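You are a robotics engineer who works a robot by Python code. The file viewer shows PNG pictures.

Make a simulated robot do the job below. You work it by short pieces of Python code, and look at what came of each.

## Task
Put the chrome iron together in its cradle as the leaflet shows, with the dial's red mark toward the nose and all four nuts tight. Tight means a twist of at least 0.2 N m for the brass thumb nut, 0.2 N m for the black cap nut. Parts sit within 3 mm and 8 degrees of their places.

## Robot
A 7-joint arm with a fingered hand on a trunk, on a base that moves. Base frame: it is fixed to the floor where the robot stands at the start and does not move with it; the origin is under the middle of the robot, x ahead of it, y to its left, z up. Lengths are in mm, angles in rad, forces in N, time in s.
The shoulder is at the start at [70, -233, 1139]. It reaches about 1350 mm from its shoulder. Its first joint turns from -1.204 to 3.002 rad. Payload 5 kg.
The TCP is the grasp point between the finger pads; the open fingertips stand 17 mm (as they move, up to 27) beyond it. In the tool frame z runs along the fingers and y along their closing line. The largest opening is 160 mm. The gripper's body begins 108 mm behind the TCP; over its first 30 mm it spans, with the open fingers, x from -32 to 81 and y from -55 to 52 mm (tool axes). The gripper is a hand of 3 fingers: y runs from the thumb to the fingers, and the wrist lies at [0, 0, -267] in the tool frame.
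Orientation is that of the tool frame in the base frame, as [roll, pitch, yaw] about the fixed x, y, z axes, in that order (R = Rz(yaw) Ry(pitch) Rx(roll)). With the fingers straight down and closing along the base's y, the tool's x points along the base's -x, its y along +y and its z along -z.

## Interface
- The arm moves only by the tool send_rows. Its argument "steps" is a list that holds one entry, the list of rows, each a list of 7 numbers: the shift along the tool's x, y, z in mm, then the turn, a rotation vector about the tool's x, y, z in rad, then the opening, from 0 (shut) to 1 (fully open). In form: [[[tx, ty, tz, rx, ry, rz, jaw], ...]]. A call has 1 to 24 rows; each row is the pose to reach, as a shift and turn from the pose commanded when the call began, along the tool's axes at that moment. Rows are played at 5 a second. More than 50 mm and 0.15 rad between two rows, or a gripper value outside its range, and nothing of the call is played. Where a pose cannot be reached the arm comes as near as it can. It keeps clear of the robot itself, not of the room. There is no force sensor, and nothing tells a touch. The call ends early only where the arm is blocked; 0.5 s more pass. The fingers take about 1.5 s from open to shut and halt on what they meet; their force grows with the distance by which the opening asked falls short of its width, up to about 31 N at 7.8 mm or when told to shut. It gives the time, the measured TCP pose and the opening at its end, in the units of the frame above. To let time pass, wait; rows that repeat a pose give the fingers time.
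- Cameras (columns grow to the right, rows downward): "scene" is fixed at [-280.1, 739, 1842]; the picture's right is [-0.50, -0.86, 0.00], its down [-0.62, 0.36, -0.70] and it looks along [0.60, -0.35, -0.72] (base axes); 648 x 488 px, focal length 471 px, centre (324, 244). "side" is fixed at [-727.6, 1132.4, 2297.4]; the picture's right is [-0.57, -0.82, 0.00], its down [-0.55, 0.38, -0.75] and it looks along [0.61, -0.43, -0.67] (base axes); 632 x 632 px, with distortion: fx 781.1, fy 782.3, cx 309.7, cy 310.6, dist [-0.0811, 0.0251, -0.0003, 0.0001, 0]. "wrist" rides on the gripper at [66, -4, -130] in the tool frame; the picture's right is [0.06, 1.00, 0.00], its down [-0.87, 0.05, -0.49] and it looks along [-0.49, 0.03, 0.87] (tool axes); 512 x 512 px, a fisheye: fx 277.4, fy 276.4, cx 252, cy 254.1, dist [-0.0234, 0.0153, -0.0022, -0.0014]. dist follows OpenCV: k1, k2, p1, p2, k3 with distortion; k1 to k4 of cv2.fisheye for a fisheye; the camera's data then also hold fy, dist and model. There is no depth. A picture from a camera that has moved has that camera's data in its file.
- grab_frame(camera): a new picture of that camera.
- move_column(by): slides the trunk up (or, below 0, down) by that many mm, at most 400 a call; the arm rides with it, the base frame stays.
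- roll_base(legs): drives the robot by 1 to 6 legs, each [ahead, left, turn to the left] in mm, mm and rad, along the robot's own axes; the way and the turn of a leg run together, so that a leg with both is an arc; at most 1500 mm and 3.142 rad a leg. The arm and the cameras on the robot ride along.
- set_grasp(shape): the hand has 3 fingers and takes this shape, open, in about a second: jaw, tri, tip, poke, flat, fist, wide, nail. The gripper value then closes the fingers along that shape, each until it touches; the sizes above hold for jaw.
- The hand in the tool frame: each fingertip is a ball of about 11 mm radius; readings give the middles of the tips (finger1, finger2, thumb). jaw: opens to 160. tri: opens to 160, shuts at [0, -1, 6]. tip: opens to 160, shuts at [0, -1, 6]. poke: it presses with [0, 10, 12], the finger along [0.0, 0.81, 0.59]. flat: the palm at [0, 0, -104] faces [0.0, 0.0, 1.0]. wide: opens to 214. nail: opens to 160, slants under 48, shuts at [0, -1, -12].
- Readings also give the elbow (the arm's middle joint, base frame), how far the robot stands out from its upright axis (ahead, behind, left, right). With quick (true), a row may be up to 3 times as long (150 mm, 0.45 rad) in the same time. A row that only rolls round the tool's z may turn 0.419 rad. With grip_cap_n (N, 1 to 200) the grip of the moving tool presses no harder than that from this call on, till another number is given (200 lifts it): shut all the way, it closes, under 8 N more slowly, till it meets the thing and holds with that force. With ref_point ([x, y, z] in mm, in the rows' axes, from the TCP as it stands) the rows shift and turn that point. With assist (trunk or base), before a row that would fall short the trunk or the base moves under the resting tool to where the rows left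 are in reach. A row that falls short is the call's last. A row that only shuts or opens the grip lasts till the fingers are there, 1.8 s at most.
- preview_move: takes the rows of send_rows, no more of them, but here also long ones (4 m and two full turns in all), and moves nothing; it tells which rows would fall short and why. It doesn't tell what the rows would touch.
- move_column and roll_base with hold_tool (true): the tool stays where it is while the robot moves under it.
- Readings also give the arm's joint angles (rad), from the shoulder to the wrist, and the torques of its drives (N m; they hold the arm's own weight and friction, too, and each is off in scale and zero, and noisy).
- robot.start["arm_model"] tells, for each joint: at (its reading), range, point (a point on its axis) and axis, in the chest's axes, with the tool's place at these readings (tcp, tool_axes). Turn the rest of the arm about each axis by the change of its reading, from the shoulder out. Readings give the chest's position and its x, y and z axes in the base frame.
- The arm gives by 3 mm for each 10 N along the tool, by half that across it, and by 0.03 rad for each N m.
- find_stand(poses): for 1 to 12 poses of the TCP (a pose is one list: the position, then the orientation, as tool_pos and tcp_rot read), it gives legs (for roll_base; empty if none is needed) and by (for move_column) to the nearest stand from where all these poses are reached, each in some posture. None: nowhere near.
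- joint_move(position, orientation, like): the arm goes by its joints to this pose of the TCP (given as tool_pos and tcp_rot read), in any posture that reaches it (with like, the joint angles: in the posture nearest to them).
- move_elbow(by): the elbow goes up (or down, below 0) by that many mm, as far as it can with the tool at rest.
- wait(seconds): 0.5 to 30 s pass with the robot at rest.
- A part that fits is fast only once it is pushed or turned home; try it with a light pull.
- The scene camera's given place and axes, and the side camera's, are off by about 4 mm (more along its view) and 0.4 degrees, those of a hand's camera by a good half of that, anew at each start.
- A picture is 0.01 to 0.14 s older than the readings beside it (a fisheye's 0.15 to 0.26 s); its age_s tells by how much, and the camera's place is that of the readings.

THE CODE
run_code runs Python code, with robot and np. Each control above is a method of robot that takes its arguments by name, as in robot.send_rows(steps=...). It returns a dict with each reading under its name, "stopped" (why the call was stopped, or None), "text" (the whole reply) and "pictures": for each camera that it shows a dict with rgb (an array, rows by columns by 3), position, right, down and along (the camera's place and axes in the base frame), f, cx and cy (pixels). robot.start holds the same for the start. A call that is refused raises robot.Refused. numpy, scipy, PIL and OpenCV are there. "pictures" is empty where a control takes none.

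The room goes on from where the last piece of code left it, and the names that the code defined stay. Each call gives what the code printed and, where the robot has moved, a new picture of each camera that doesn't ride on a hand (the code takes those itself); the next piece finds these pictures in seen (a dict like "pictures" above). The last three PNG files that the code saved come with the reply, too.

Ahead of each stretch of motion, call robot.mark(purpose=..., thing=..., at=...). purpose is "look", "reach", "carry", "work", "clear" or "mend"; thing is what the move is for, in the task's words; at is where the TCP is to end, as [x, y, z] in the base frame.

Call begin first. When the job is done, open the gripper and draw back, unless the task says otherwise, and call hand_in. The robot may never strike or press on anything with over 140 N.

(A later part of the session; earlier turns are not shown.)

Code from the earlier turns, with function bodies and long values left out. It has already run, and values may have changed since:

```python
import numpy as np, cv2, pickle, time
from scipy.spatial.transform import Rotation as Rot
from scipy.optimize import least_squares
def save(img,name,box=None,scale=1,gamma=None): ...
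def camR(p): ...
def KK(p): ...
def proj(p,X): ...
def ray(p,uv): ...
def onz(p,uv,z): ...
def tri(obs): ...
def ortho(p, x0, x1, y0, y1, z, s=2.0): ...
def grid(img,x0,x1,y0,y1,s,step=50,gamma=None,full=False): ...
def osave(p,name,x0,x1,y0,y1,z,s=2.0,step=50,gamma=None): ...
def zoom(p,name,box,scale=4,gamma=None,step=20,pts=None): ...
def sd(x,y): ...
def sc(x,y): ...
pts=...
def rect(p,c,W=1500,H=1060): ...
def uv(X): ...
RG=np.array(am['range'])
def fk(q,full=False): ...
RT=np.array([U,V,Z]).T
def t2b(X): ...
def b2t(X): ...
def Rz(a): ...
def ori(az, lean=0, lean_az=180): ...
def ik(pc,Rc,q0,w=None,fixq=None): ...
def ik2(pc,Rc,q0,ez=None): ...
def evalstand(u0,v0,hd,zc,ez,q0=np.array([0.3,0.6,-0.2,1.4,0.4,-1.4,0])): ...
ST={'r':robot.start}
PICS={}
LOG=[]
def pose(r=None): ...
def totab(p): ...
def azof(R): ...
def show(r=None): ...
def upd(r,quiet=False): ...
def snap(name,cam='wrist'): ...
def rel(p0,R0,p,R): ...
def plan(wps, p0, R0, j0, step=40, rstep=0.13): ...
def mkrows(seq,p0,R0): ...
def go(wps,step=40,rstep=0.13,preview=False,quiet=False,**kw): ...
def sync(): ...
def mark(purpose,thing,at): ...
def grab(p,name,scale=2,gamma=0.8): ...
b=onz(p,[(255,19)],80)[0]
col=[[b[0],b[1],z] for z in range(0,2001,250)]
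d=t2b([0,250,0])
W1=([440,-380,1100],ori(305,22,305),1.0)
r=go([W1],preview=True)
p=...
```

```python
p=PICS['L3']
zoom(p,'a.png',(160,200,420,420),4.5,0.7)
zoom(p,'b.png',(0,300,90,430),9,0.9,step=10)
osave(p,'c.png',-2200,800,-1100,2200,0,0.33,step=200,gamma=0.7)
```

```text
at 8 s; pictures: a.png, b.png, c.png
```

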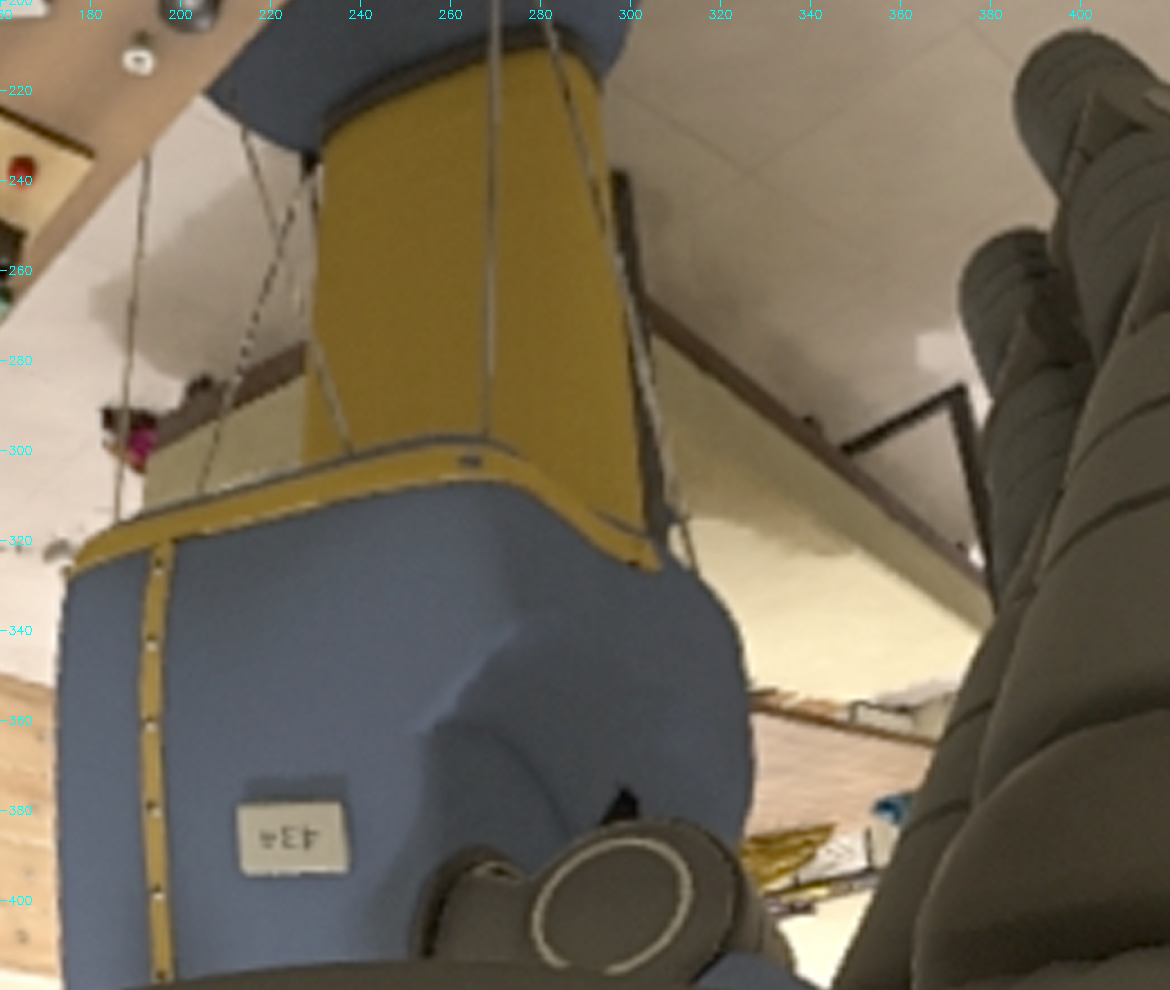

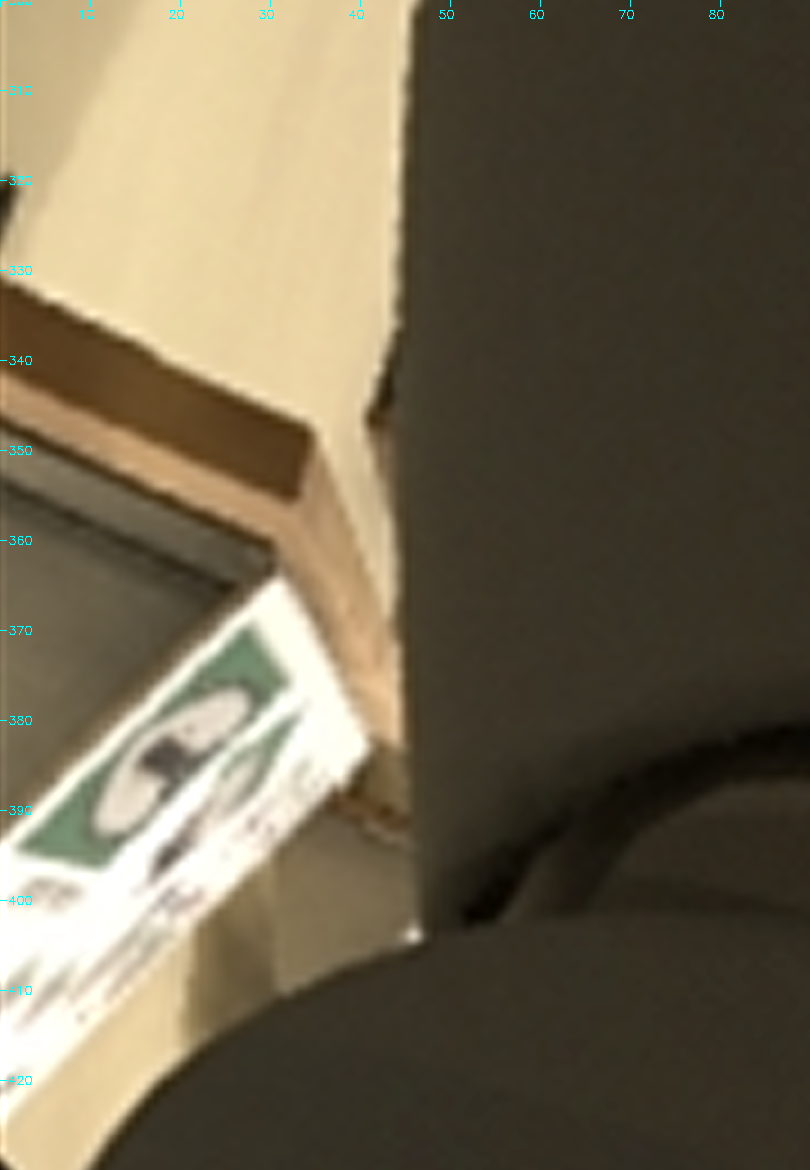

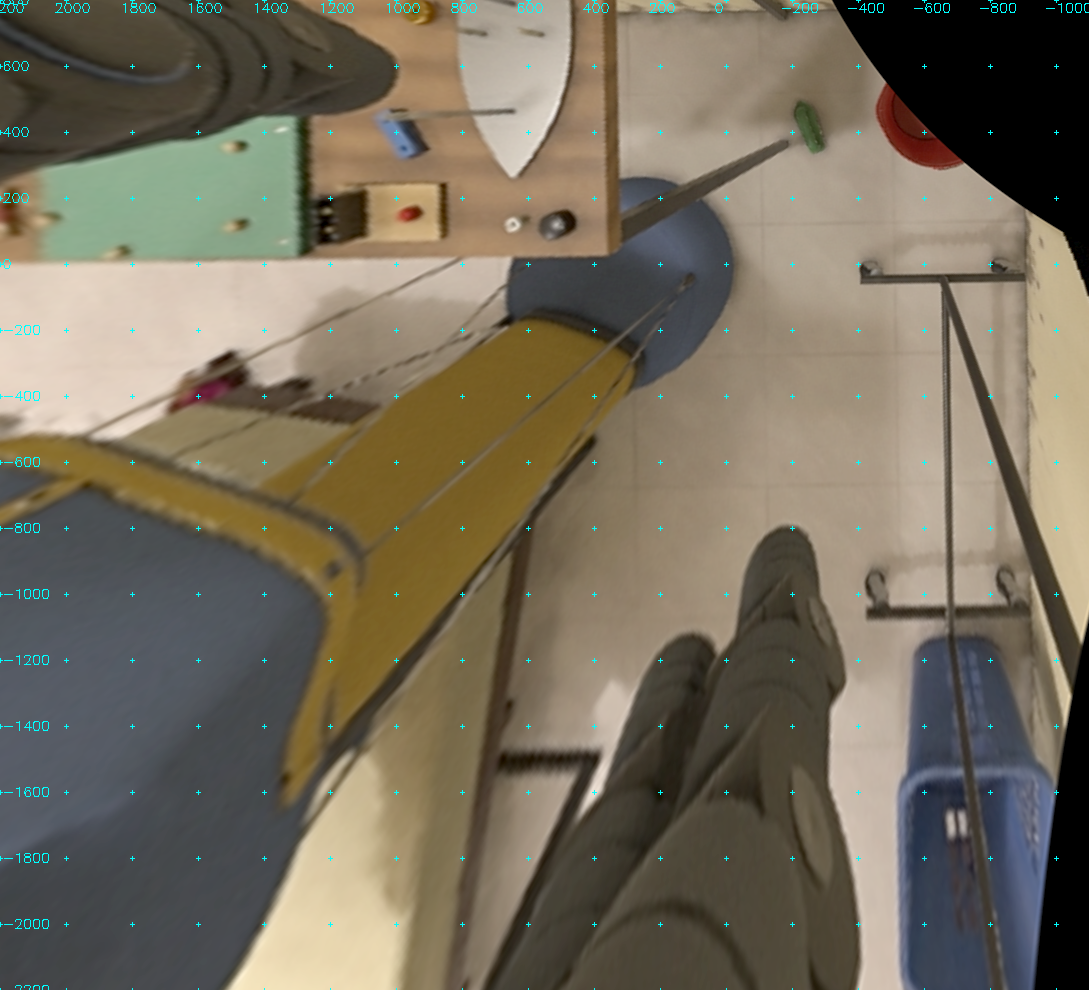

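```python
L2,L3,D,S=PICS['L2'],PICS['L3'],PICS['D0'],PICS['S0']
zoom(D,'a.png',(300,200,360,260),12,0.8,step=10)
zoom(L3,'b.png',(20,70,250,290),5.5,0.9,step=10)
zoom(L2,'c.png',(390,50,512,260),6,0.9,step=10)
print(tri([(L3,(33,355.5)),(D,(336.5,230.5)),(S,(357.5,160.5))]))
print(tri([(L3,(31,364)),(D,pts['leafBR'][0]),(S,pts['leafBR'][1])]))
for v_ in(-70,-50,-30):
    for q in((33,355.5),(35,347.5),(0,341),(0,331)):
        d=ray(L3,q)[0]; o=L3['position']; print(v_,(o+d*(v_-o[1])/d[1]).round(1),end=' ')
    print()
```

```text
(array([ 558.18,  -37.1 , 1138.62]), [[-1.27, 0.34], [0.26, 3.24], [0.44, -2.58]])
(array([ 562.34,   15.31, 1145.4 ]), [[-0.35, 0.1], [0.2, 2.63], [0.1, -2.44]])
-70 [ 552.7  -70.  1141.8] -70 [ 553.2  -70.  1130.3] -70 [ 603.7  -70.  1142.7] -70 [ 608.5  -70.  1130.2] 
-50 [ 555.   -50.  1139.1] -50 [ 555.5  -50.  1127.1] -50 [ 608.5  -50.  1140.1] -50 [ 613.6  -50.  1126.9] 
-30 [ 557.3  -30.  1136.4] -30 [ 557.8  -30.  1123.8] -30 [ 613.4  -30.  1137.5] -30 [ 618.6  -30.  1123.7]
at 8 s; pictures: a.png, b.png, c.png
```

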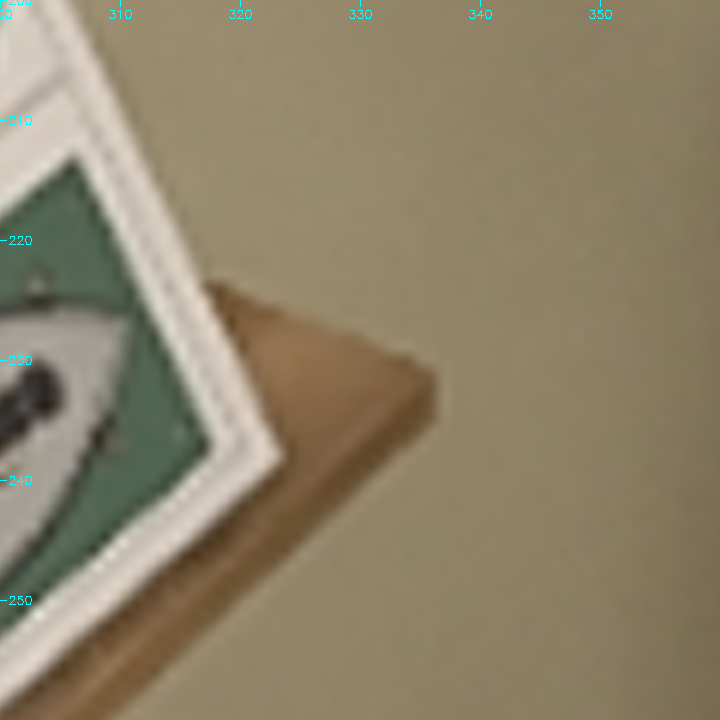

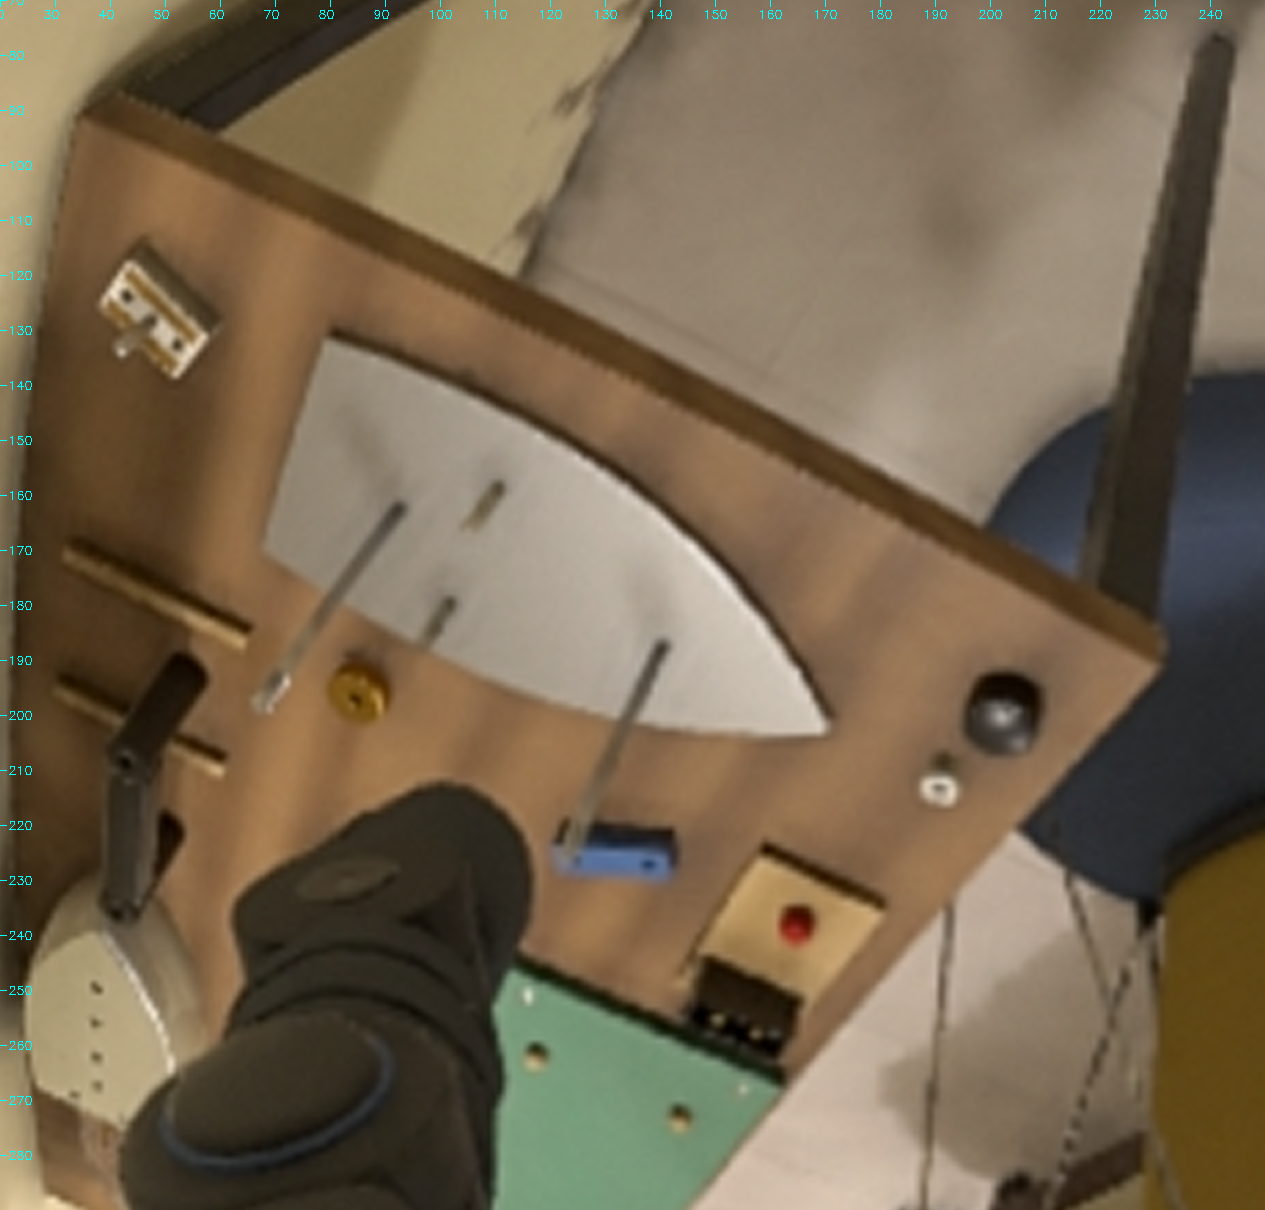

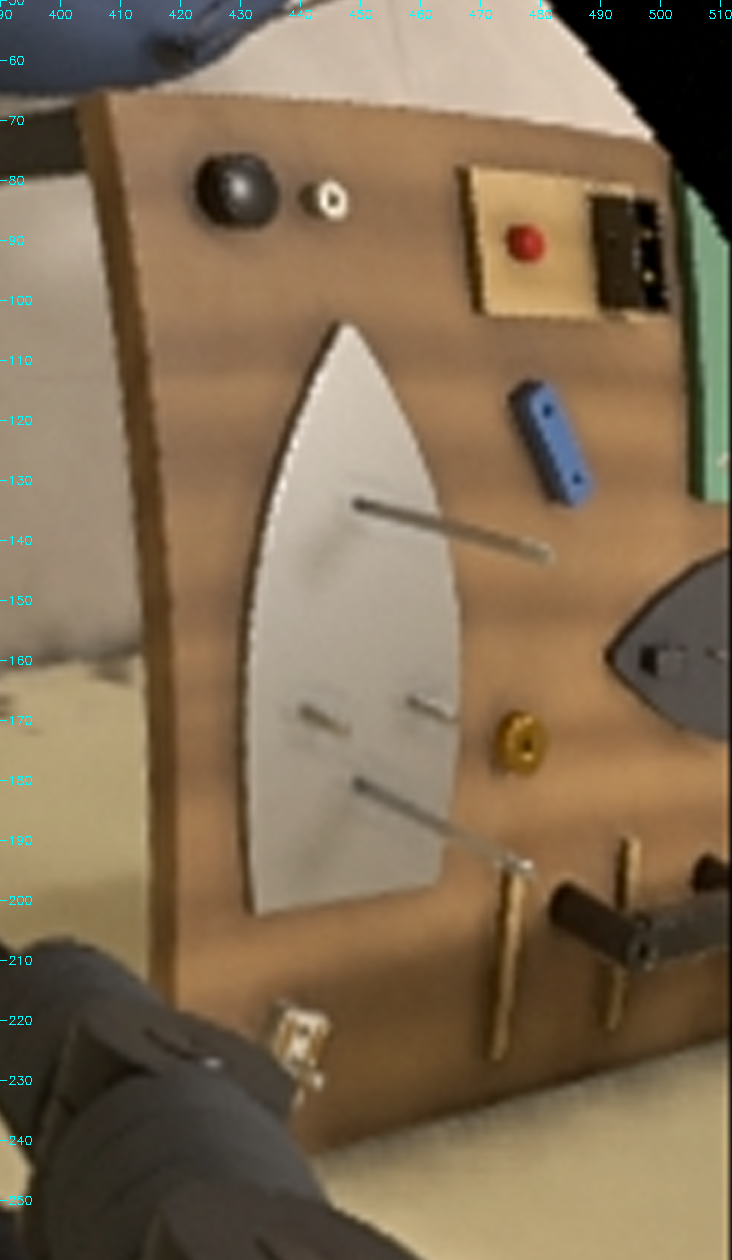

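```python
lib4=r'''
def boxd(P,lo,hi):
    d=np.maximum(np.maximum(np.array(lo)-P,P-np.array(hi)),0); return np.linalg.norm(d,axis=-1)
def obst(P):
    d=boxd(P,[555,-45,1121],[770,480,1141])
    for t in np.linspace(0,1,12):
        d=np.minimum(d,boxd(P,[562+t*165,5,1141],[770,440,1145+t*255]))
    for v_ in(-5,435): d=np.minimum(d,boxd(P,[735,v_-15,1020],[770,v_+15,1121]))
    d=np.minimum(d,765-P[...,0])
    return d
def seg(a,b,n=10): return a+np.linspace(0,1,n)[:,None]*(b-a)
def clear(q,Rb,o):
    p,R,ps,ax=fk(q,True); ps=ps@Rb.T+o; p=Rb@p+o; R=Rb@R; ax=ax@Rb.T
    return dict(wrist=obst(ps[5][None])[0]-42,j5=obst(ps[4][None])[0]-50,fore=obst(seg(ps[3],ps[4])).min()-54,hand=obst(seg(ps[5],p-R[:,2]*200)).min()-32,
       rack=boxd(seg(ps[2],ps[3]),[-1100,-660,0],[0,-630,1700]).min()-70),ps
def chest(r=None):
    r=r or ST['r']; return RT.T@np.array(r['chest axes']).T, b2t(r['chest position'])
def clearnow():
    Rb,o=chest(); p,R=fk(ST['r']['joint angles']); o=o+pose()[0]-(Rb@p+o)
    c,ps=clear(ST['r']['joint angles'],Rb,o); print('   clearance',{k:int(v) for k,v in c.items()},'wrist',ps[5].round(),'j5',ps[4].round())
'''
exec(lib4); open('lib4.py','w').write(lib4)
clearnow()
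def ik3(pc,Rc,q0,j2=None):
    def f(q):
        p,R=fk(q); r=np.r_[(p-pc)/100,Rot.from_matrix(R@Rc.T).as_rotvec()*3,(q-q0)*0.003]
        if j2 is not None: r=np.r_[r,(q[1]-j2)*0.03]
        return r
    r=least_squares(f,np.clip(q0,RG[:,0]+.03,RG[:,1]-.03),bounds=(RG[:,0]+.02,RG[:,1]-.02))
    return r.x,np.linalg.norm(r.fun[:6])
poses={'cr90':([430,210,830],ori(90)),'cr270':([430,210,930],ori(270)),'sole':([560,-130,850],ori(180)),'cap':([385,-160,825],ori(180)),'therm':([705,-160,825],ori(180,10)),
'elem':([690,430,830],ori(180,35)),'micaA':([570,317,820],ori(180,9)),'press':([566,121,820],ori(180,9)),'micaB':([565,540,825],ori(90)),'cover':([690,290,825],ori(180,38)),'handle':([665,70,850],ori(180,38)),'spacer':([385,540,825],ori(180)),
'leaf':([540,200,1290],ori(180,28))}
def evalstand(u0,v0,hd,zc,j2,q0=np.array([-0.3,2.4,0.3,1.7,-0.8,0.6,0])):
    Rb=Rz(hd); o=np.array([u0,v0,zc]); print('stand',u0,v0,hd,zc,j2)
    for k,(p,R) in poses.items():
        best=None
        for j7 in(-2,0.5,2):
            qq=q0.copy(); qq[6]=j7
            q,e=ik3(Rb.T@(np.array(p)-o),Rb.T@R,qq,j2)
            if best is None or e<best[1]-1e-3: best=(q,e)
        q,e=best; c,ps=clear(q,Rb,o)
        print('%7s'%k,q,'%.3f'%e,'elb',ps[3].round(),{k:int(v) for k,v in c.items()})
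evalstand(-150,300,0,1139,2.5)
evalstand(-150,250,20,1139,2.5)
evalstand(-150,250,20,900,2.5)
```

```text
clearance {'wrist': 223, 'j5': 223, 'fore': 219, 'hand': 233, 'rack': 204} wrist [ 500. -459. 1347.] j5 [ 492. -393. 1414.]
stand -150 300 0 1139 2.5
   cr90 [-1.13  2.55  1.16  2.29 -1.18  0.13 -2.98] 0.321 elb [ 360. -214. 1336.] {'wrist': 109, 'j5': 124, 'fore': 120, 'hand': 119, 'rack': 472}
  cr270 [-1.13  2.55  1.38  2.21 -1.4   0.33  0.04] 0.002 elb [ 358. -211. 1344.] {'wrist': 94, 'j5': 162, 'fore': 158, 'hand': 93, 'rack': 473}
   sole [-0.69  2.48  0.28  1.91 -0.76  0.43  0.99] 0.000 elb [ 231. -261. 1467.] {'wrist': 43, 'j5': 42, 'fore': 38, 'hand': 53, 'rack': 364}
    cap [-0.46  2.49 -0.08  2.26 -0.55  0.25  1.02] 0.000 elb [ 143. -271. 1525.] {'wrist': 165, 'j5': 169, 'fore': 165, 'hand': 175, 'rack': 316}
  therm [-0.88  2.48  0.39  1.64 -0.71  0.35  0.89] 0.000 elb [ 285. -261. 1405.] {'wrist': 64, 'j5': 48, 'fore': 44, 'hand': 62, 'rack': 395}
   elem [-1.13  2.55  1.03  2.08 -0.65 -0.35  1.26] 1.867 elb [ 361. -215. 1331.] {'wrist': 18, 'j5': 24, 'fore': 20, 'hand': 28, 'rack': 471}
  micaA [-1.13  2.55  1.09  2.09 -0.94  0.03  1.46] 1.017 elb [ 361. -214. 1333.] {'wrist': 19, 'j5': 42, 'fore': 38, 'hand': 29, 'rack': 472}
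  press [-1.07  2.52  0.94  2.04 -1.07  0.07  1.35] 0.000 elb [ 341. -229. 1353.] {'wrist': 6, 'j5': 12, 'fore': 8, 'hand': 16, 'rack': 453}
  micaB [-1.13  2.55  1.15  2.14 -0.71  0.12 -2.98] 2.619 elb [ 360. -214. 1336.] {'wrist': 38, 'j5': 71, 'fore': 67, 'hand': 46, 'rack': 472}
  cover [-1.13  2.55  0.97  2.07 -0.76 -0.44  1.28] 0.934 elb [ 361. -216. 1329.] {'wrist': 33, 'j5': 13, 'fore': 9, 'hand': 43, 'rack': 471}
 handle [-0.94  2.5   0.68  2.11 -0.74 -0.44  1.29] 0.000 elb [ 306. -245. 1395.] {'wrist': 39, 'j5': 27, 'fore': 23, 'hand': 49, 'rack': 421}
 spacer [-1.13  2.55  1.19  2.33 -0.73  0.1   1.77] 2.386 elb [ 360. -213. 1337.] {'wrist': 131, 'j5': 142, 'fore': 138, 'hand': 141, 'rack': 472}
   leaf [-0.62  2.55  1.37  1.96 -1.45  0.38  1.36] 0.121 elb [ 203. -211. 1534.] {'wrist': 290, 'j5': 375, 'fore': 371, 'hand': 241, 'rack': 395}
stand -150 250 20 1139 2.5
   cr90 [-0.75  2.51  0.58  2.39 -0.84  0.17 -2.88] 0.000 elb [ 415. -121. 1463.] {'wrist': 85, 'j5': 98, 'fore': 94, 'hand': 95, 'rack': 554}
  cr270 [-0.54  2.5   0.59  2.38 -0.87  0.38  0.26] 0.000 elb [ 347. -147. 1524.] {'wrist': 94, 'j5': 163, 'fore': 159, 'hand': 92, 'rack': 519}
   sole [-0.36  2.49 -0.35  2.1  -0.46  0.39  1.12] 0.000 elb [ 284. -207. 1540.] {'wrist': 43, 'j5': 47, 'fore': 43, 'hand': 53, 'rack': 439}
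    cap [-0.16  2.49 -0.65  2.42 -0.4   0.16  1.04] 0.000 elb [ 204. -243. 1565.] {'wrist': 165, 'j5': 166, 'fore': 162, 'hand': 175, 'rack': 367}
  therm [-0.54  2.48 -0.32  1.86 -0.3   0.33  1.11] 0.000 elb [ 348. -186. 1499.] {'wrist': 64, 'j5': 55, 'fore': 51, 'hand': 62, 'rack': 492}
   elem [-1.13  2.55  1.    2.01 -1.03 -0.39  1.64] 0.697 elb [ 507.  -60. 1330.] {'wrist': 9, 'j5': -17, 'fore': -21, 'hand': 19, 'rack': 588}
  micaA [-1.07  2.53  0.96  2.07 -1.13  0.06  1.73] 0.000 elb [ 495.  -71. 1353.] {'wrist': 4, 'j5': 8, 'fore': 4, 'hand': 14, 'rack': 584}
  press [-0.65  2.5   0.27  2.23 -0.69  0.08  1.56] 0.000 elb [ 385. -147. 1485.] {'wrist': 6, 'j5': 12, 'fore': 8, 'hand': 16, 'rack': 532}
  micaB [-1.13  2.55  1.08  1.97 -0.91  0.19 -2.97] 1.293 elb [ 506.  -59. 1333.] {'wrist': -31, 'j5': 0, 'fore': -3, 'hand': -21, 'rack': 588}
  cover [-1.12  2.52  0.9   2.09 -1.16 -0.52  1.75] 0.000 elb [ 503.  -76. 1330.] {'wrist': 48, 'j5': -6, 'fore': -10, 'hand': 58, 'rack': 583}
 handle [-0.59  2.49  0.09  2.28 -0.54 -0.49  1.48] 0.000 elb [ 369. -163. 1493.] {'wrist': 39, 'j5': 21, 'fore': 17, 'hand': 49, 'rack': 517}
 spacer [-1.13  2.55  1.16  2.24 -0.91  0.14  2.  ] 1.361 elb [ 505.  -58. 1336.] {'wrist': 89, 'j5': 98, 'fore': 92, 'hand': 99, 'rack': 588}
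   leaf [-0.17  2.51  0.79  2.09 -1.28  0.51  1.51] 0.000 elb [ 192. -198. 1600.] {'wrist': 288, 'j5': 374, 'fore': 370, 'hand': 240, 'rack': 403}
stand -150 250 20 900 2.5
   cr90 [-0.31  2.51  0.63  2.3  -0.95  0.68 -2.95] 0.000 elb [ 258. -176. 1338.] {'wrist': 85, 'j5': 135, 'fore': 131, 'hand': 95, 'rack': 452}
  cr270 [-0.24  2.5   0.72  2.19 -1.12  0.86  0.08] 0.000 elb [ 223. -189. 1350.] {'wrist': 94, 'j5': 178, 'fore': 174, 'hand': 92, 'rack': 424}
   sole [-0.01  2.49 -0.19  1.99 -0.93  0.75  0.94] 0.000 elb [ 146. -249. 1347.] {'wrist': 43, 'j5': 30, 'fore': 26, 'hand': 53, 'rack': 338}
    cap [ 0.37  2.5  -0.4   2.33 -0.98  0.67  0.95] 0.000 elb [ -11. -310. 1327.] {'wrist': 165, 'j5': 183, 'fore': 179, 'hand': 175, 'rack': 250}
  therm [-0.2   2.49 -0.21  1.78 -0.71  0.63  0.95] 0.000 elb [ 224. -224. 1329.] {'wrist': 64, 'j5': 33, 'fore': 29, 'hand': 62, 'rack': 394}
   elem [-1.07  2.55  1.39  1.91 -1.45 -0.19  1.61] 0.429 elb [ 490.  -61. 1131.] {'wrist': 35, 'j5': 1, 'fore': -2, 'hand': 45, 'rack': 586}
  micaA [-0.74  2.54  1.03  2.   -1.28  0.44  1.65] 0.000 elb [ 407.  -98. 1245.] {'wrist': 4, 'j5': 31, 'fore': 27, 'hand': 14, 'rack': 563}
  press [-0.27  2.5   0.35  2.16 -0.91  0.51  1.48] 0.000 elb [ 246. -193. 1335.] {'wrist': 6, 'j5': 40, 'fore': 36, 'hand': 16, 'rack': 431}
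  micaB [-1.13  2.55  1.51  1.86 -1.34  0.36 -2.98] 1.117 elb [ 500.  -57. 1109.] {'wrist': 8, 'j5': -6, 'fore': -10, 'hand': 18, 'rack': 588}
  cover [-0.74  2.52  0.93  2.07 -1.24 -0.13  1.67] 0.000 elb [ 406. -110. 1241.] {'wrist': 48, 'j5': 27, 'fore': 23, 'hand': 58, 'rack': 557}
 handle [-0.17  2.49  0.17  2.24 -0.76 -0.04  1.45] 0.000 elb [ 207. -217. 1342.] {'wrist': 39, 'j5': 59, 'fore': 55, 'hand': 49, 'rack': 391}
 spacer [-1.06  2.55  1.55  2.14 -1.24  0.46  2.04] 1.142 elb [ 485.  -62. 1141.] {'wrist': 105, 'j5': 122, 'fore': 18, 'hand': 115, 'rack': 585}
   leaf [-0.06  2.55  0.86  1.71 -1.45  0.68  1.17] 0.518 elb [ 139. -195. 1382.] {'wrist': 284, 'j5': 368, 'fore': 364, 'hand': 234, 'rack': 386}
at 8 s; pictures: none, as the robot has not moved
```

```python
def evalstand(u0,v0,hd,zc,ez,q0=np.array([0.0,2.2,-0.5,1.7,-0.6,0.8,0])):
    Rb=Rz(hd); o=np.array([u0,v0,zc]); print('stand',u0,v0,hd,zc,ez)
    for k,(p,R) in poses.items():
        best=None
        for j7 in(-2,0.5,2):
            qq=q0.copy(); qq[6]=j7
            q,e=ik2(Rb.T@(np.array(p)-o),Rb.T@R,qq,ez-zc)
            if best is None or e<best[1]-1e-3: best=(q,e)
        q,e=best; c,ps=clear(q,Rb,o)
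        print('%7s'%k,q,'%.3f'%e,'elb',ps[3].round(),{k:int(v) for k,v in c.items()})
evalstand(-300,130,55,1000,1380)
evalstand(-220,250,55,1139,1480)
evalstand(-250,220,60,900,1300)
```

```text
stand -300 130 55 1000 1380
   cr90 [-0.03  2.45 -0.27  2.23 -0.76  0.51 -2.98] 0.003 elb [ 251. -115. 1429.] {'wrist': 85, 'j5': 124, 'fore': 120, 'hand': 95, 'rack': 502}
  cr270 [ 0.11  2.3  -0.05  2.16 -1.18  0.64  0.04] 0.000 elb [ 263. -189. 1380.] {'wrist': 94, 'j5': 173, 'fore': 169, 'hand': 92, 'rack': 443}
   sole [ 0.38  2.41 -0.93  1.91 -0.94  0.6   0.95] 0.000 elb [ 178. -278. 1380.] {'wrist': 43, 'j5': 35, 'fore': 31, 'hand': 53, 'rack': 324}
    cap [ 0.72  2.55 -1.08  2.27 -1.05  0.45  0.98] 0.001 elb [  42. -374. 1349.] {'wrist': 165, 'j5': 176, 'fore': 172, 'hand': 175, 'rack': 189}
  therm [ 0.13  2.36 -0.99  1.68 -0.58  0.56  1.  ] 0.000 elb [ 248. -210. 1380.] {'wrist': 64, 'j5': 39, 'fore': 35, 'hand': 62, 'rack': 417}
   elem [-0.59  2.55  0.11  1.79 -0.84  0.01  1.79] 0.000 elb [ 344.  112. 1373.] {'wrist': 32, 'j5': 22, 'fore': 18, 'hand': 42, 'rack': 623}
  micaA [-0.34  2.39 -0.01  1.93 -0.87  0.41  1.67] 0.000 elb [ 334.  -24. 1380.] {'wrist': 4, 'j5': 29, 'fore': 25, 'hand': 14, 'rack': 580}
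  press [ 0.06  2.33 -0.45  2.07 -0.87  0.35  1.44] 0.000 elb [ 271. -179. 1380.] {'wrist': 6, 'j5': 30, 'fore': 26, 'hand': 16, 'rack': 456}
  micaB [-0.73  2.55  0.37  1.54 -0.93  0.68 -2.98] 0.052 elb [ 368.  159. 1332.] {'wrist': 21, 'j5': 22, 'fore': 18, 'hand': 31, 'rack': 637}
  cover [-0.37  2.41 -0.1   1.98 -0.81 -0.16  1.7 ] 0.000 elb [ 336.  -11. 1380.] {'wrist': 48, 'j5': 24, 'fore': 20, 'hand': 58, 'rack': 586}
 handle [ 0.18  2.34 -0.62  2.14 -0.73 -0.2   1.4 ] 0.000 elb [ 243. -215. 1380.] {'wrist': 39, 'j5': 46, 'fore': 42, 'hand': 49, 'rack': 410}
 spacer [-0.65  2.55  0.51  1.9  -0.94  0.56  2.04] 0.000 elb [ 347.  137. 1364.] {'wrist': 140, 'j5': 170, 'fore': 166, 'hand': 150, 'rack': 629}
   leaf [ 0.19  2.55  0.13  1.71 -1.45  0.58  1.2 ] 0.152 elb [ 147. -168. 1469.] {'wrist': 284, 'j5': 369, 'fore': 365, 'hand': 235, 'rack': 414}
stand -220 250 55 1139 1480
   cr90 [-0.19  2.55 -0.64  2.48 -0.37  0.12 -2.98] 0.168 elb [ 341.   75. 1581.] {'wrist': 91, 'j5': 101, 'fore': 97, 'hand': 101, 'rack': 699}
  cr270 [ 0.38  2.28 -0.53  2.46 -1.02  0.36  0.07] 0.000 elb [ 306. -160. 1480.] {'wrist': 94, 'j5': 163, 'fore': 159, 'hand': 92, 'rack': 491}
   sole [ 0.53  2.39 -1.35  2.01 -0.74  0.39  0.84] 0.000 elb [ 229. -216. 1480.] {'wrist': 43, 'j5': 40, 'fore': 36, 'hand': 53, 'rack': 403}
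    cap [ 1.35  2.55 -1.49  2.27 -1.45  0.12  0.7 ] 0.091 elb [  40. -379. 1242.] {'wrist': 153, 'j5': 147, 'fore': 143, 'hand': 163, 'rack': 183}
  therm [ 0.24  2.3  -1.36  1.78 -0.34  0.38  0.93] 0.000 elb [ 325. -142. 1480.] {'wrist': 64, 'j5': 47, 'fore': 43, 'hand': 62, 'rack': 516}
   elem [-0.6   2.45 -0.05  2.1  -0.73 -0.31  1.9 ] 0.000 elb [ 453.  192. 1480.] {'wrist': 32, 'j5': -3, 'fore': -7, 'hand': 42, 'rack': 742}
  micaA [-0.26  2.28 -0.29  2.22 -0.73  0.08  1.7 ] 0.000 elb [ 430.   29. 1480.] {'wrist': 4, 'j5': 9, 'fore': 5, 'hand': 14, 'rack': 686}
  press [ 0.22  2.27 -0.89  2.26 -0.68  0.06  1.35] 0.000 elb [ 340. -126. 1480.] {'wrist': 6, 'j5': 11, 'fore': 7, 'hand': 16, 'rack': 537}
  micaB [-0.66  2.51  0.1   1.93 -0.61  0.42 -2.79] 0.000 elb [ 449.  238. 1480.] {'wrist': 24, 'j5': 14, 'fore': 10, 'hand': 34, 'rack': 755}
  cover [-0.36  2.32 -0.37  2.22 -0.63 -0.49  1.71] 0.000 elb [ 441.   67. 1480.] {'wrist': 48, 'j5': -4, 'fore': -8, 'hand': 58, 'rack': 705}
 handle [ 0.32  2.3  -1.11  2.29 -0.41 -0.47  1.19] 0.000 elb [ 310. -156. 1480.] {'wrist': 39, 'j5': 25, 'fore': 21, 'hand': 49, 'rack': 496}
 spacer [-0.66  2.49  0.34  2.25 -0.74  0.23  2.21] 0.000 elb [ 450.  233. 1480.] {'wrist': 140, 'j5': 147, 'fore': 140, 'hand': 150, 'rack': 752}
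   leaf [ 0.53  2.45 -0.07  2.14 -1.45  0.48  1.34] 0.001 elb [ 189. -186. 1533.] {'wrist': 288, 'j5': 373, 'fore': 369, 'hand': 240, 'rack': 412}
stand -250 220 60 900 1300
   cr90 [ 0.62  2.24 -0.38  2.28 -1.45  0.65  2.98] 0.218 elb [ 285. -206. 1198.] {'wrist': 68, 'j5': 117, 'fore': 113, 'hand': 78, 'rack': 440}
  cr270 [ 0.51  2.47 -0.3   2.21 -1.33  0.83 -0.16] 0.000 elb [ 197. -170. 1300.] {'wrist': 94, 'j5': 177, 'fore': 173, 'hand': 92, 'rack': 430}
   sole [ 0.7   2.55 -1.04  1.84 -1.31  0.65  0.62] 0.001 elb [ 138. -244. 1256.] {'wrist': 43, 'j5': 19, 'fore': 15, 'hand': 53, 'rack': 339}
    cap [ 0.87  2.55 -1.11  2.06 -1.45  0.56  0.7 ] 0.989 elb [ 111. -294. 1203.] {'wrist': 83, 'j5': 43, 'fore': 39, 'hand': 93, 'rack': 283}
  therm [ 0.43  2.5  -1.2   1.65 -0.78  0.67  0.75] 0.000 elb [ 209. -162. 1300.] {'wrist': 64, 'j5': 23, 'fore': 19, 'hand': 62, 'rack': 442}
   elem [-0.16  2.39 -0.04  1.99 -1.05  0.02  1.69] 0.000 elb [ 364.   60. 1300.] {'wrist': 32, 'j5': 23, 'fore': 19, 'hand': 42, 'rack': 683}
  micaA [ 0.14  2.37 -0.26  2.08 -1.06  0.49  1.56] 0.000 elb [ 315.  -52. 1300.] {'wrist': 4, 'j5': 35, 'fore': 31, 'hand': 14, 'rack': 587}
  press [ 0.48  2.49 -0.72  2.14 -1.01  0.49  1.26] 0.000 elb [ 203. -166. 1300.] {'wrist': 6, 'j5': 37, 'fore': 33, 'hand': 16, 'rack': 436}
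  micaB [-0.35  2.5   0.1   1.78 -0.94  0.75 -2.98] 0.000 elb [ 361.  159. 1317.] {'wrist': 24, 'j5': 25, 'fore': 21, 'hand': 34, 'rack': 717}
  cover [ 0.15  2.38 -0.39  2.14 -0.96 -0.09  1.57] 0.000 elb [ 312.  -57. 1300.] {'wrist': 48, 'j5': 30, 'fore': 26, 'hand': 58, 'rack': 582}
 handle [ 0.59  2.55 -0.89  2.2  -0.8  -0.03  1.22] 0.000 elb [ 157. -205. 1289.] {'wrist': 39, 'j5': 60, 'fore': 56, 'hand': 49, 'rack': 382}
 spacer [-0.29  2.4   0.4   2.11 -1.09  0.65  2.05] 0.000 elb [ 374.  111. 1300.] {'wrist': 140, 'j5': 174, 'fore': 164, 'hand': 150, 'rack': 702}
   leaf [ 0.54  2.55 -0.03  1.75 -1.45  0.58  1.08] 0.871 elb [ 148. -174. 1320.] {'wrist': 255, 'j5': 340, 'fore': 336, 'hand': 205, 'rack': 409}
at 8 s; pictures: none, as the robot has not moved
```

```python
W=[([395,-350,1125],ori(207,10,305),1.0),([350,-325,1150],ori(110),1.0)]
r=go(W,preview=True,rstep=0.147)
Rb,o=chest(); q,e=ik3(Rb.T@(np.array(W[1][0])-o),Rb.T@W[1][1],np.array([-.3,2.54,.3,1.9,-1.1,.9,1.3]),2.54); print(q,e,clear(q,Rb,o))
if 'every row' in r['text']:
    mark('look','leaflet',[360,340,1150])
    go(W,rstep=0.147); clearnow(); print(ST['r']['robot x, y, heading'],ST['r']['stands out'])
```

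```text
24 rows: would fall short: row 23, 24 (row 23: joint 2, 7 at its end (1 is at the shoulder); short by 2.0 mm and 1.885 rad; another posture of the arm reaches the last pose; with assist the robot looks for a place from which the rows are in reach)
[-0.01  2.53  0.21  2.15 -1.    0.84  1.81] 3.7807000517983975e-06 ({'wrist': np.float64(373.03144962082814), 'j5': np.float64(403.93515476016006), 'fore': np.float64(399.93515476016006), 'hand': np.float64(373.1063586584218), 'rack': np.float64(260.01311594499623)}, array([[  13.  ,   89.08, 1139.09],
       [ -18.9 ,    7.06, 1139.23],
       [ -52.58,  -82.77, 1277.72],
       [ -94.53, -299.99, 1604.86],
       [ 311.06, -266.59, 1479.46],
       [ 349.97, -325.02, 1416.72],
       [ 350.03, -325.03, 1361.72]]))
at 8 s; pictures: scene, side
```

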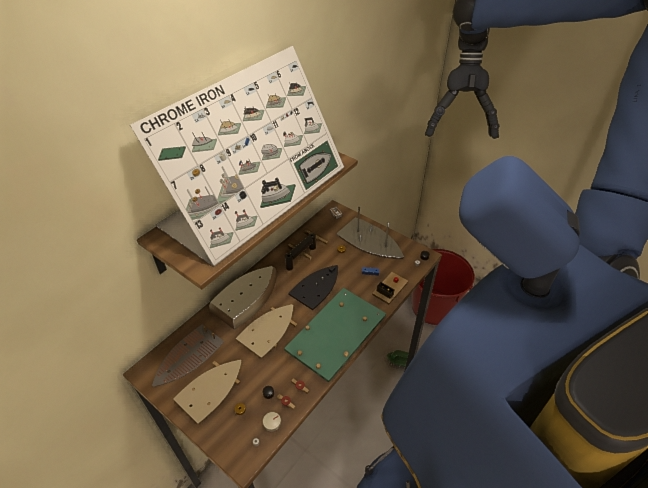

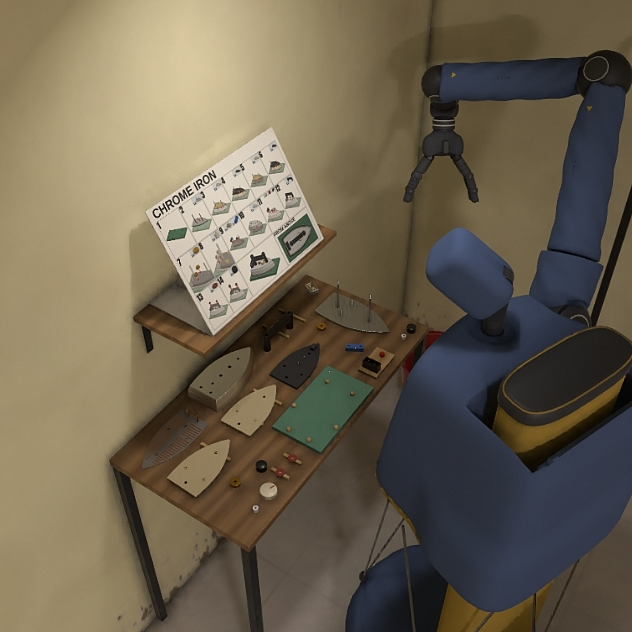

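```python
lib5=r'''
def mkrows(seq,p0,R0):
    out=[]; last=np.zeros(3)
    for p,R,j in seq:
        x=rel(p0,R0,p,R); rv=x[3:]; n=np.linalg.norm(rv)
        if n>1e-6:
            alt=rv*(1-2*np.pi/n)
            if np.linalg.norm(alt-last)<np.linalg.norm(rv-last): rv=alt
        last=rv; out.append([float(v) for v in np.r_[x[:3],rv,np.clip(j,0,1)]])
    return out
'''
exec(lib5)
r=go(W,preview=True,rstep=0.147)
if 'every row' in r['text']:
    mark('look','leaflet',[360,340,1150])
    go(W,rstep=0.147); clearnow(); print(ST['r']['robot x, y, heading'],ST['r']['stands out'])
```

```text
24 rows: every row is in reach
t 13.6 p [ 350.24 -323.44 1150.9 ] az 109.89 z [-0.004, 0.003, -1.0] open 160.0 stop None
   q [-0.094, 2.365, 0.449, 2.145, -1.283, 0.794, 1.773] elb [ -95. -378. 1546.] chest z 1138.9 tq [20.83, 26.75, 11.94, -12.08, 0.04, 0.05, 0.1]
   meas-cmd [0.24 1.56 0.9 ] [ 0.16  0.22 -0.11]
   clearance {'wrist': 372, 'j5': 399, 'fore': 395, 'hand': 371, 'rack': 178} wrist [ 350. -322. 1418.] j5 [ 315. -265. 1483.]
[-88.4, 230.0, 0.003] [627.0, 280.0, 280.0, 723.0]
at 14 s; pictures: scene, side
```

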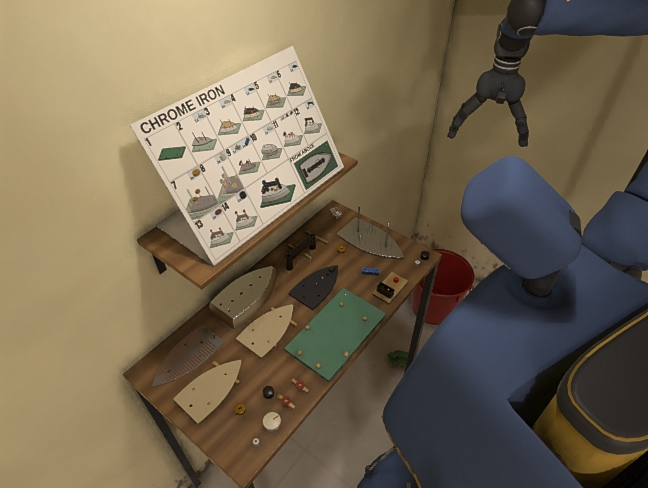

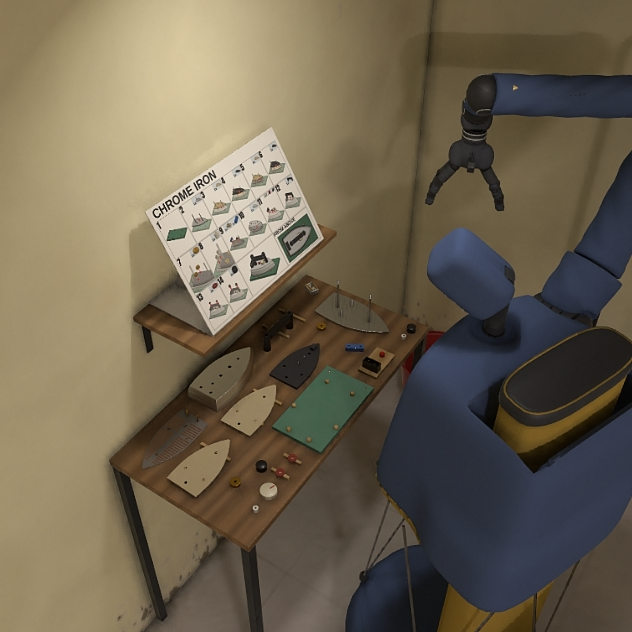

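```python
x,y,h=ST['r']['robot x, y, heading']
d=t2b([-275,170,0])-[x,y,0]; d=Rot.from_euler('z',-h).apply(d)
turn=np.radians(55+21.2)-h
r=upd(robot.roll_base(legs=[[float(d[0]),float(d[1]),0.0],[0.0,0.0,float(turn)]])); sync(); print(r['robot x, y, heading'],b2t(r['chest position'])); clearnow()
p=snap('L4'); grab(p,'a.png')
```

```text
t 18.6 p [ 369.38  359.45 1150.5 ] az 184.45 z [-0.004, -0.004, -1.0] open 160.0 stop None
   q [-0.094, 2.365, 0.447, 2.145, -1.285, 0.796, 1.772] elb [ 302.  -78. 1547.] chest z 1137.7 tq [22.61, 26.21, 11.88, -12.72, -0.05, -0.13, 0.15]
[-317.6, 65.5, 1.299] [-270.98  173.54 1137.7 ]
   clearance {'wrist': 268, 'j5': 350, 'fore': 346, 'hand': 241, 'rack': 558} wrist [ 369.  361. 1417.] j5 [ 304.  343. 1483.]
at 19 s; pictures: scene, side, a.png
```

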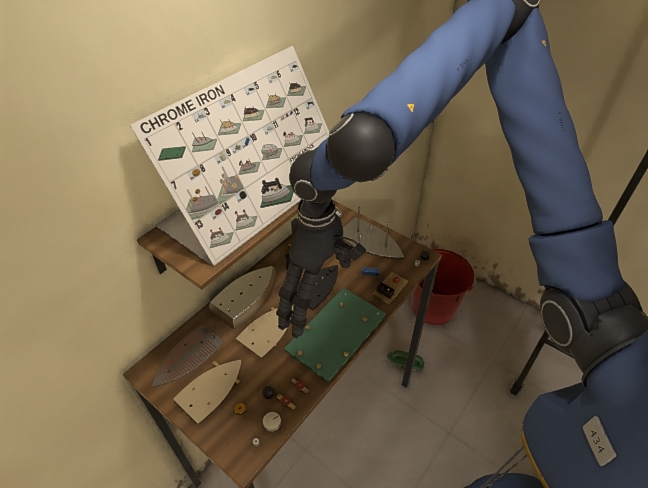

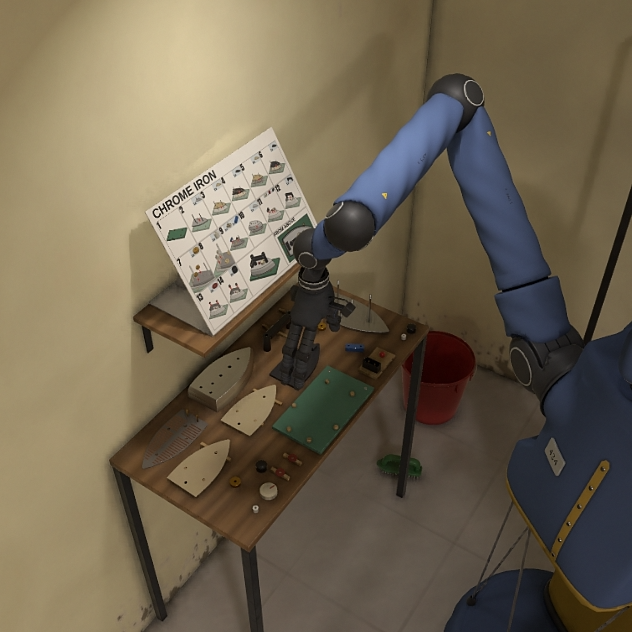

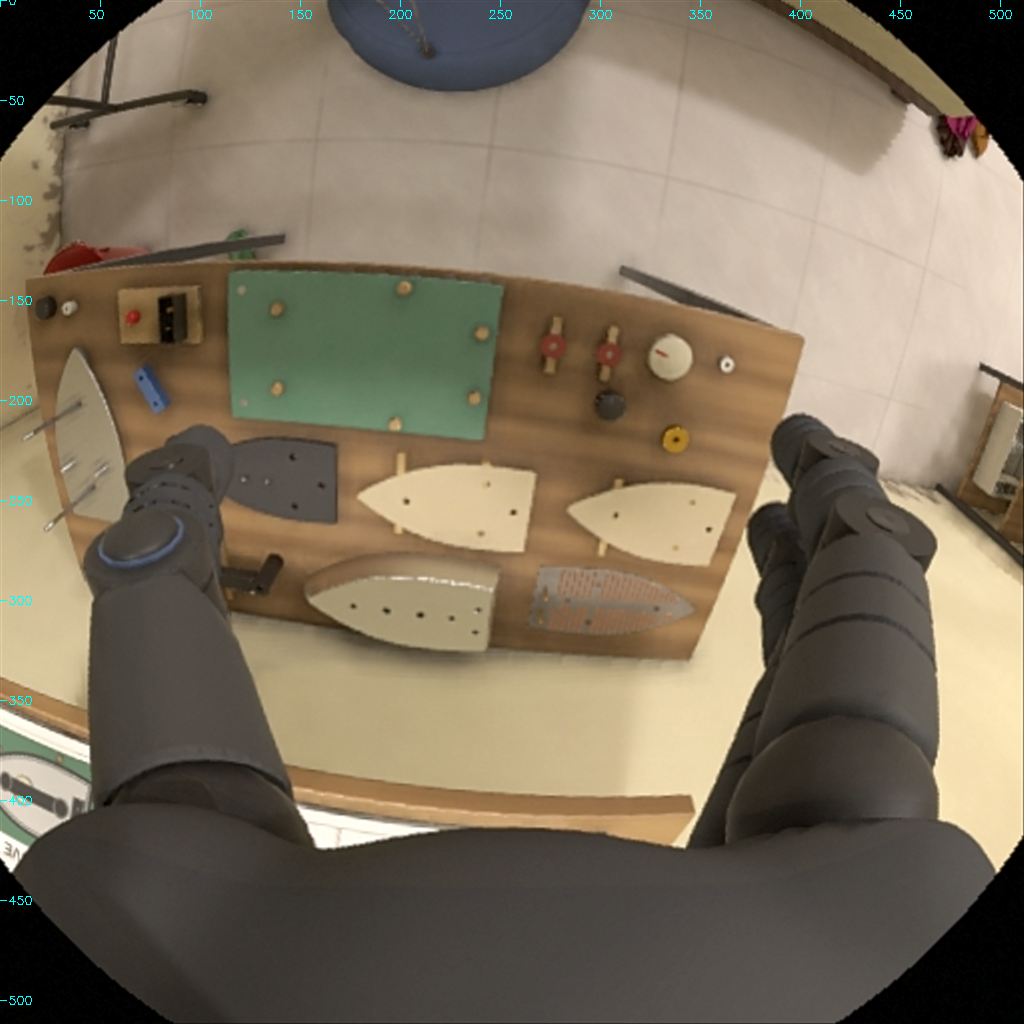

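```python
L4=PICS['L4']
print(tri([(L4,(346.5,406.5)),(D,pts['shelfNL'][0]),(S,pts['shelfNL'][1])]))
print(tri([(L4,(402,169.5)),(D,sd(598,1135)),(S,sc(528,1185))]))
W=[([470,290,1255],ori(182,14),1.0),([572,225,1292],ori(180,27),1.0)]
r=go(W,preview=True)
if 'every row' in r['text']:
    mark('look','leaflet',W[-1][0])
    go(W); clearnow()
    p=snap('L5'); save(p['rgb'][::-1,::-1].copy(),'a.png',scale=2.5)
```

```text
(array([ 551.81,  486.09, 1143.86]), [[-0.62, 2.65], [0.79, 4.04], [-0.05, -2.99]])
(array([341.14, 643.56, 803.  ]), [[0.54, -1.71], [-0.58, 1.58], [-0.38, -2.99]])
9 rows: every row is in reach
t 21.5 p [ 569.28  226.35 1292.8 ] az 180.09 z [0.457, 0.0, -0.889] open 160.0 stop None
   q [0.194, 2.45, 0.11, 1.944, -1.375, 0.457, 1.382] elb [ 208. -162. 1574.] chest z 1138.1 tq [13.12, 30.03, 12.3, -13.89, 0.32, -0.89, 0.22]
   meas-cmd [-2.72  1.35  0.8 ] [-0.03 -0.22  0.08]
   clearance {'wrist': 264, 'j5': 344, 'fore': 340, 'hand': 216, 'rack': 445} wrist [ 446.  226. 1529.] j5 [ 371.  234. 1585.]
at 22 s; pictures: scene, side, a.png
```

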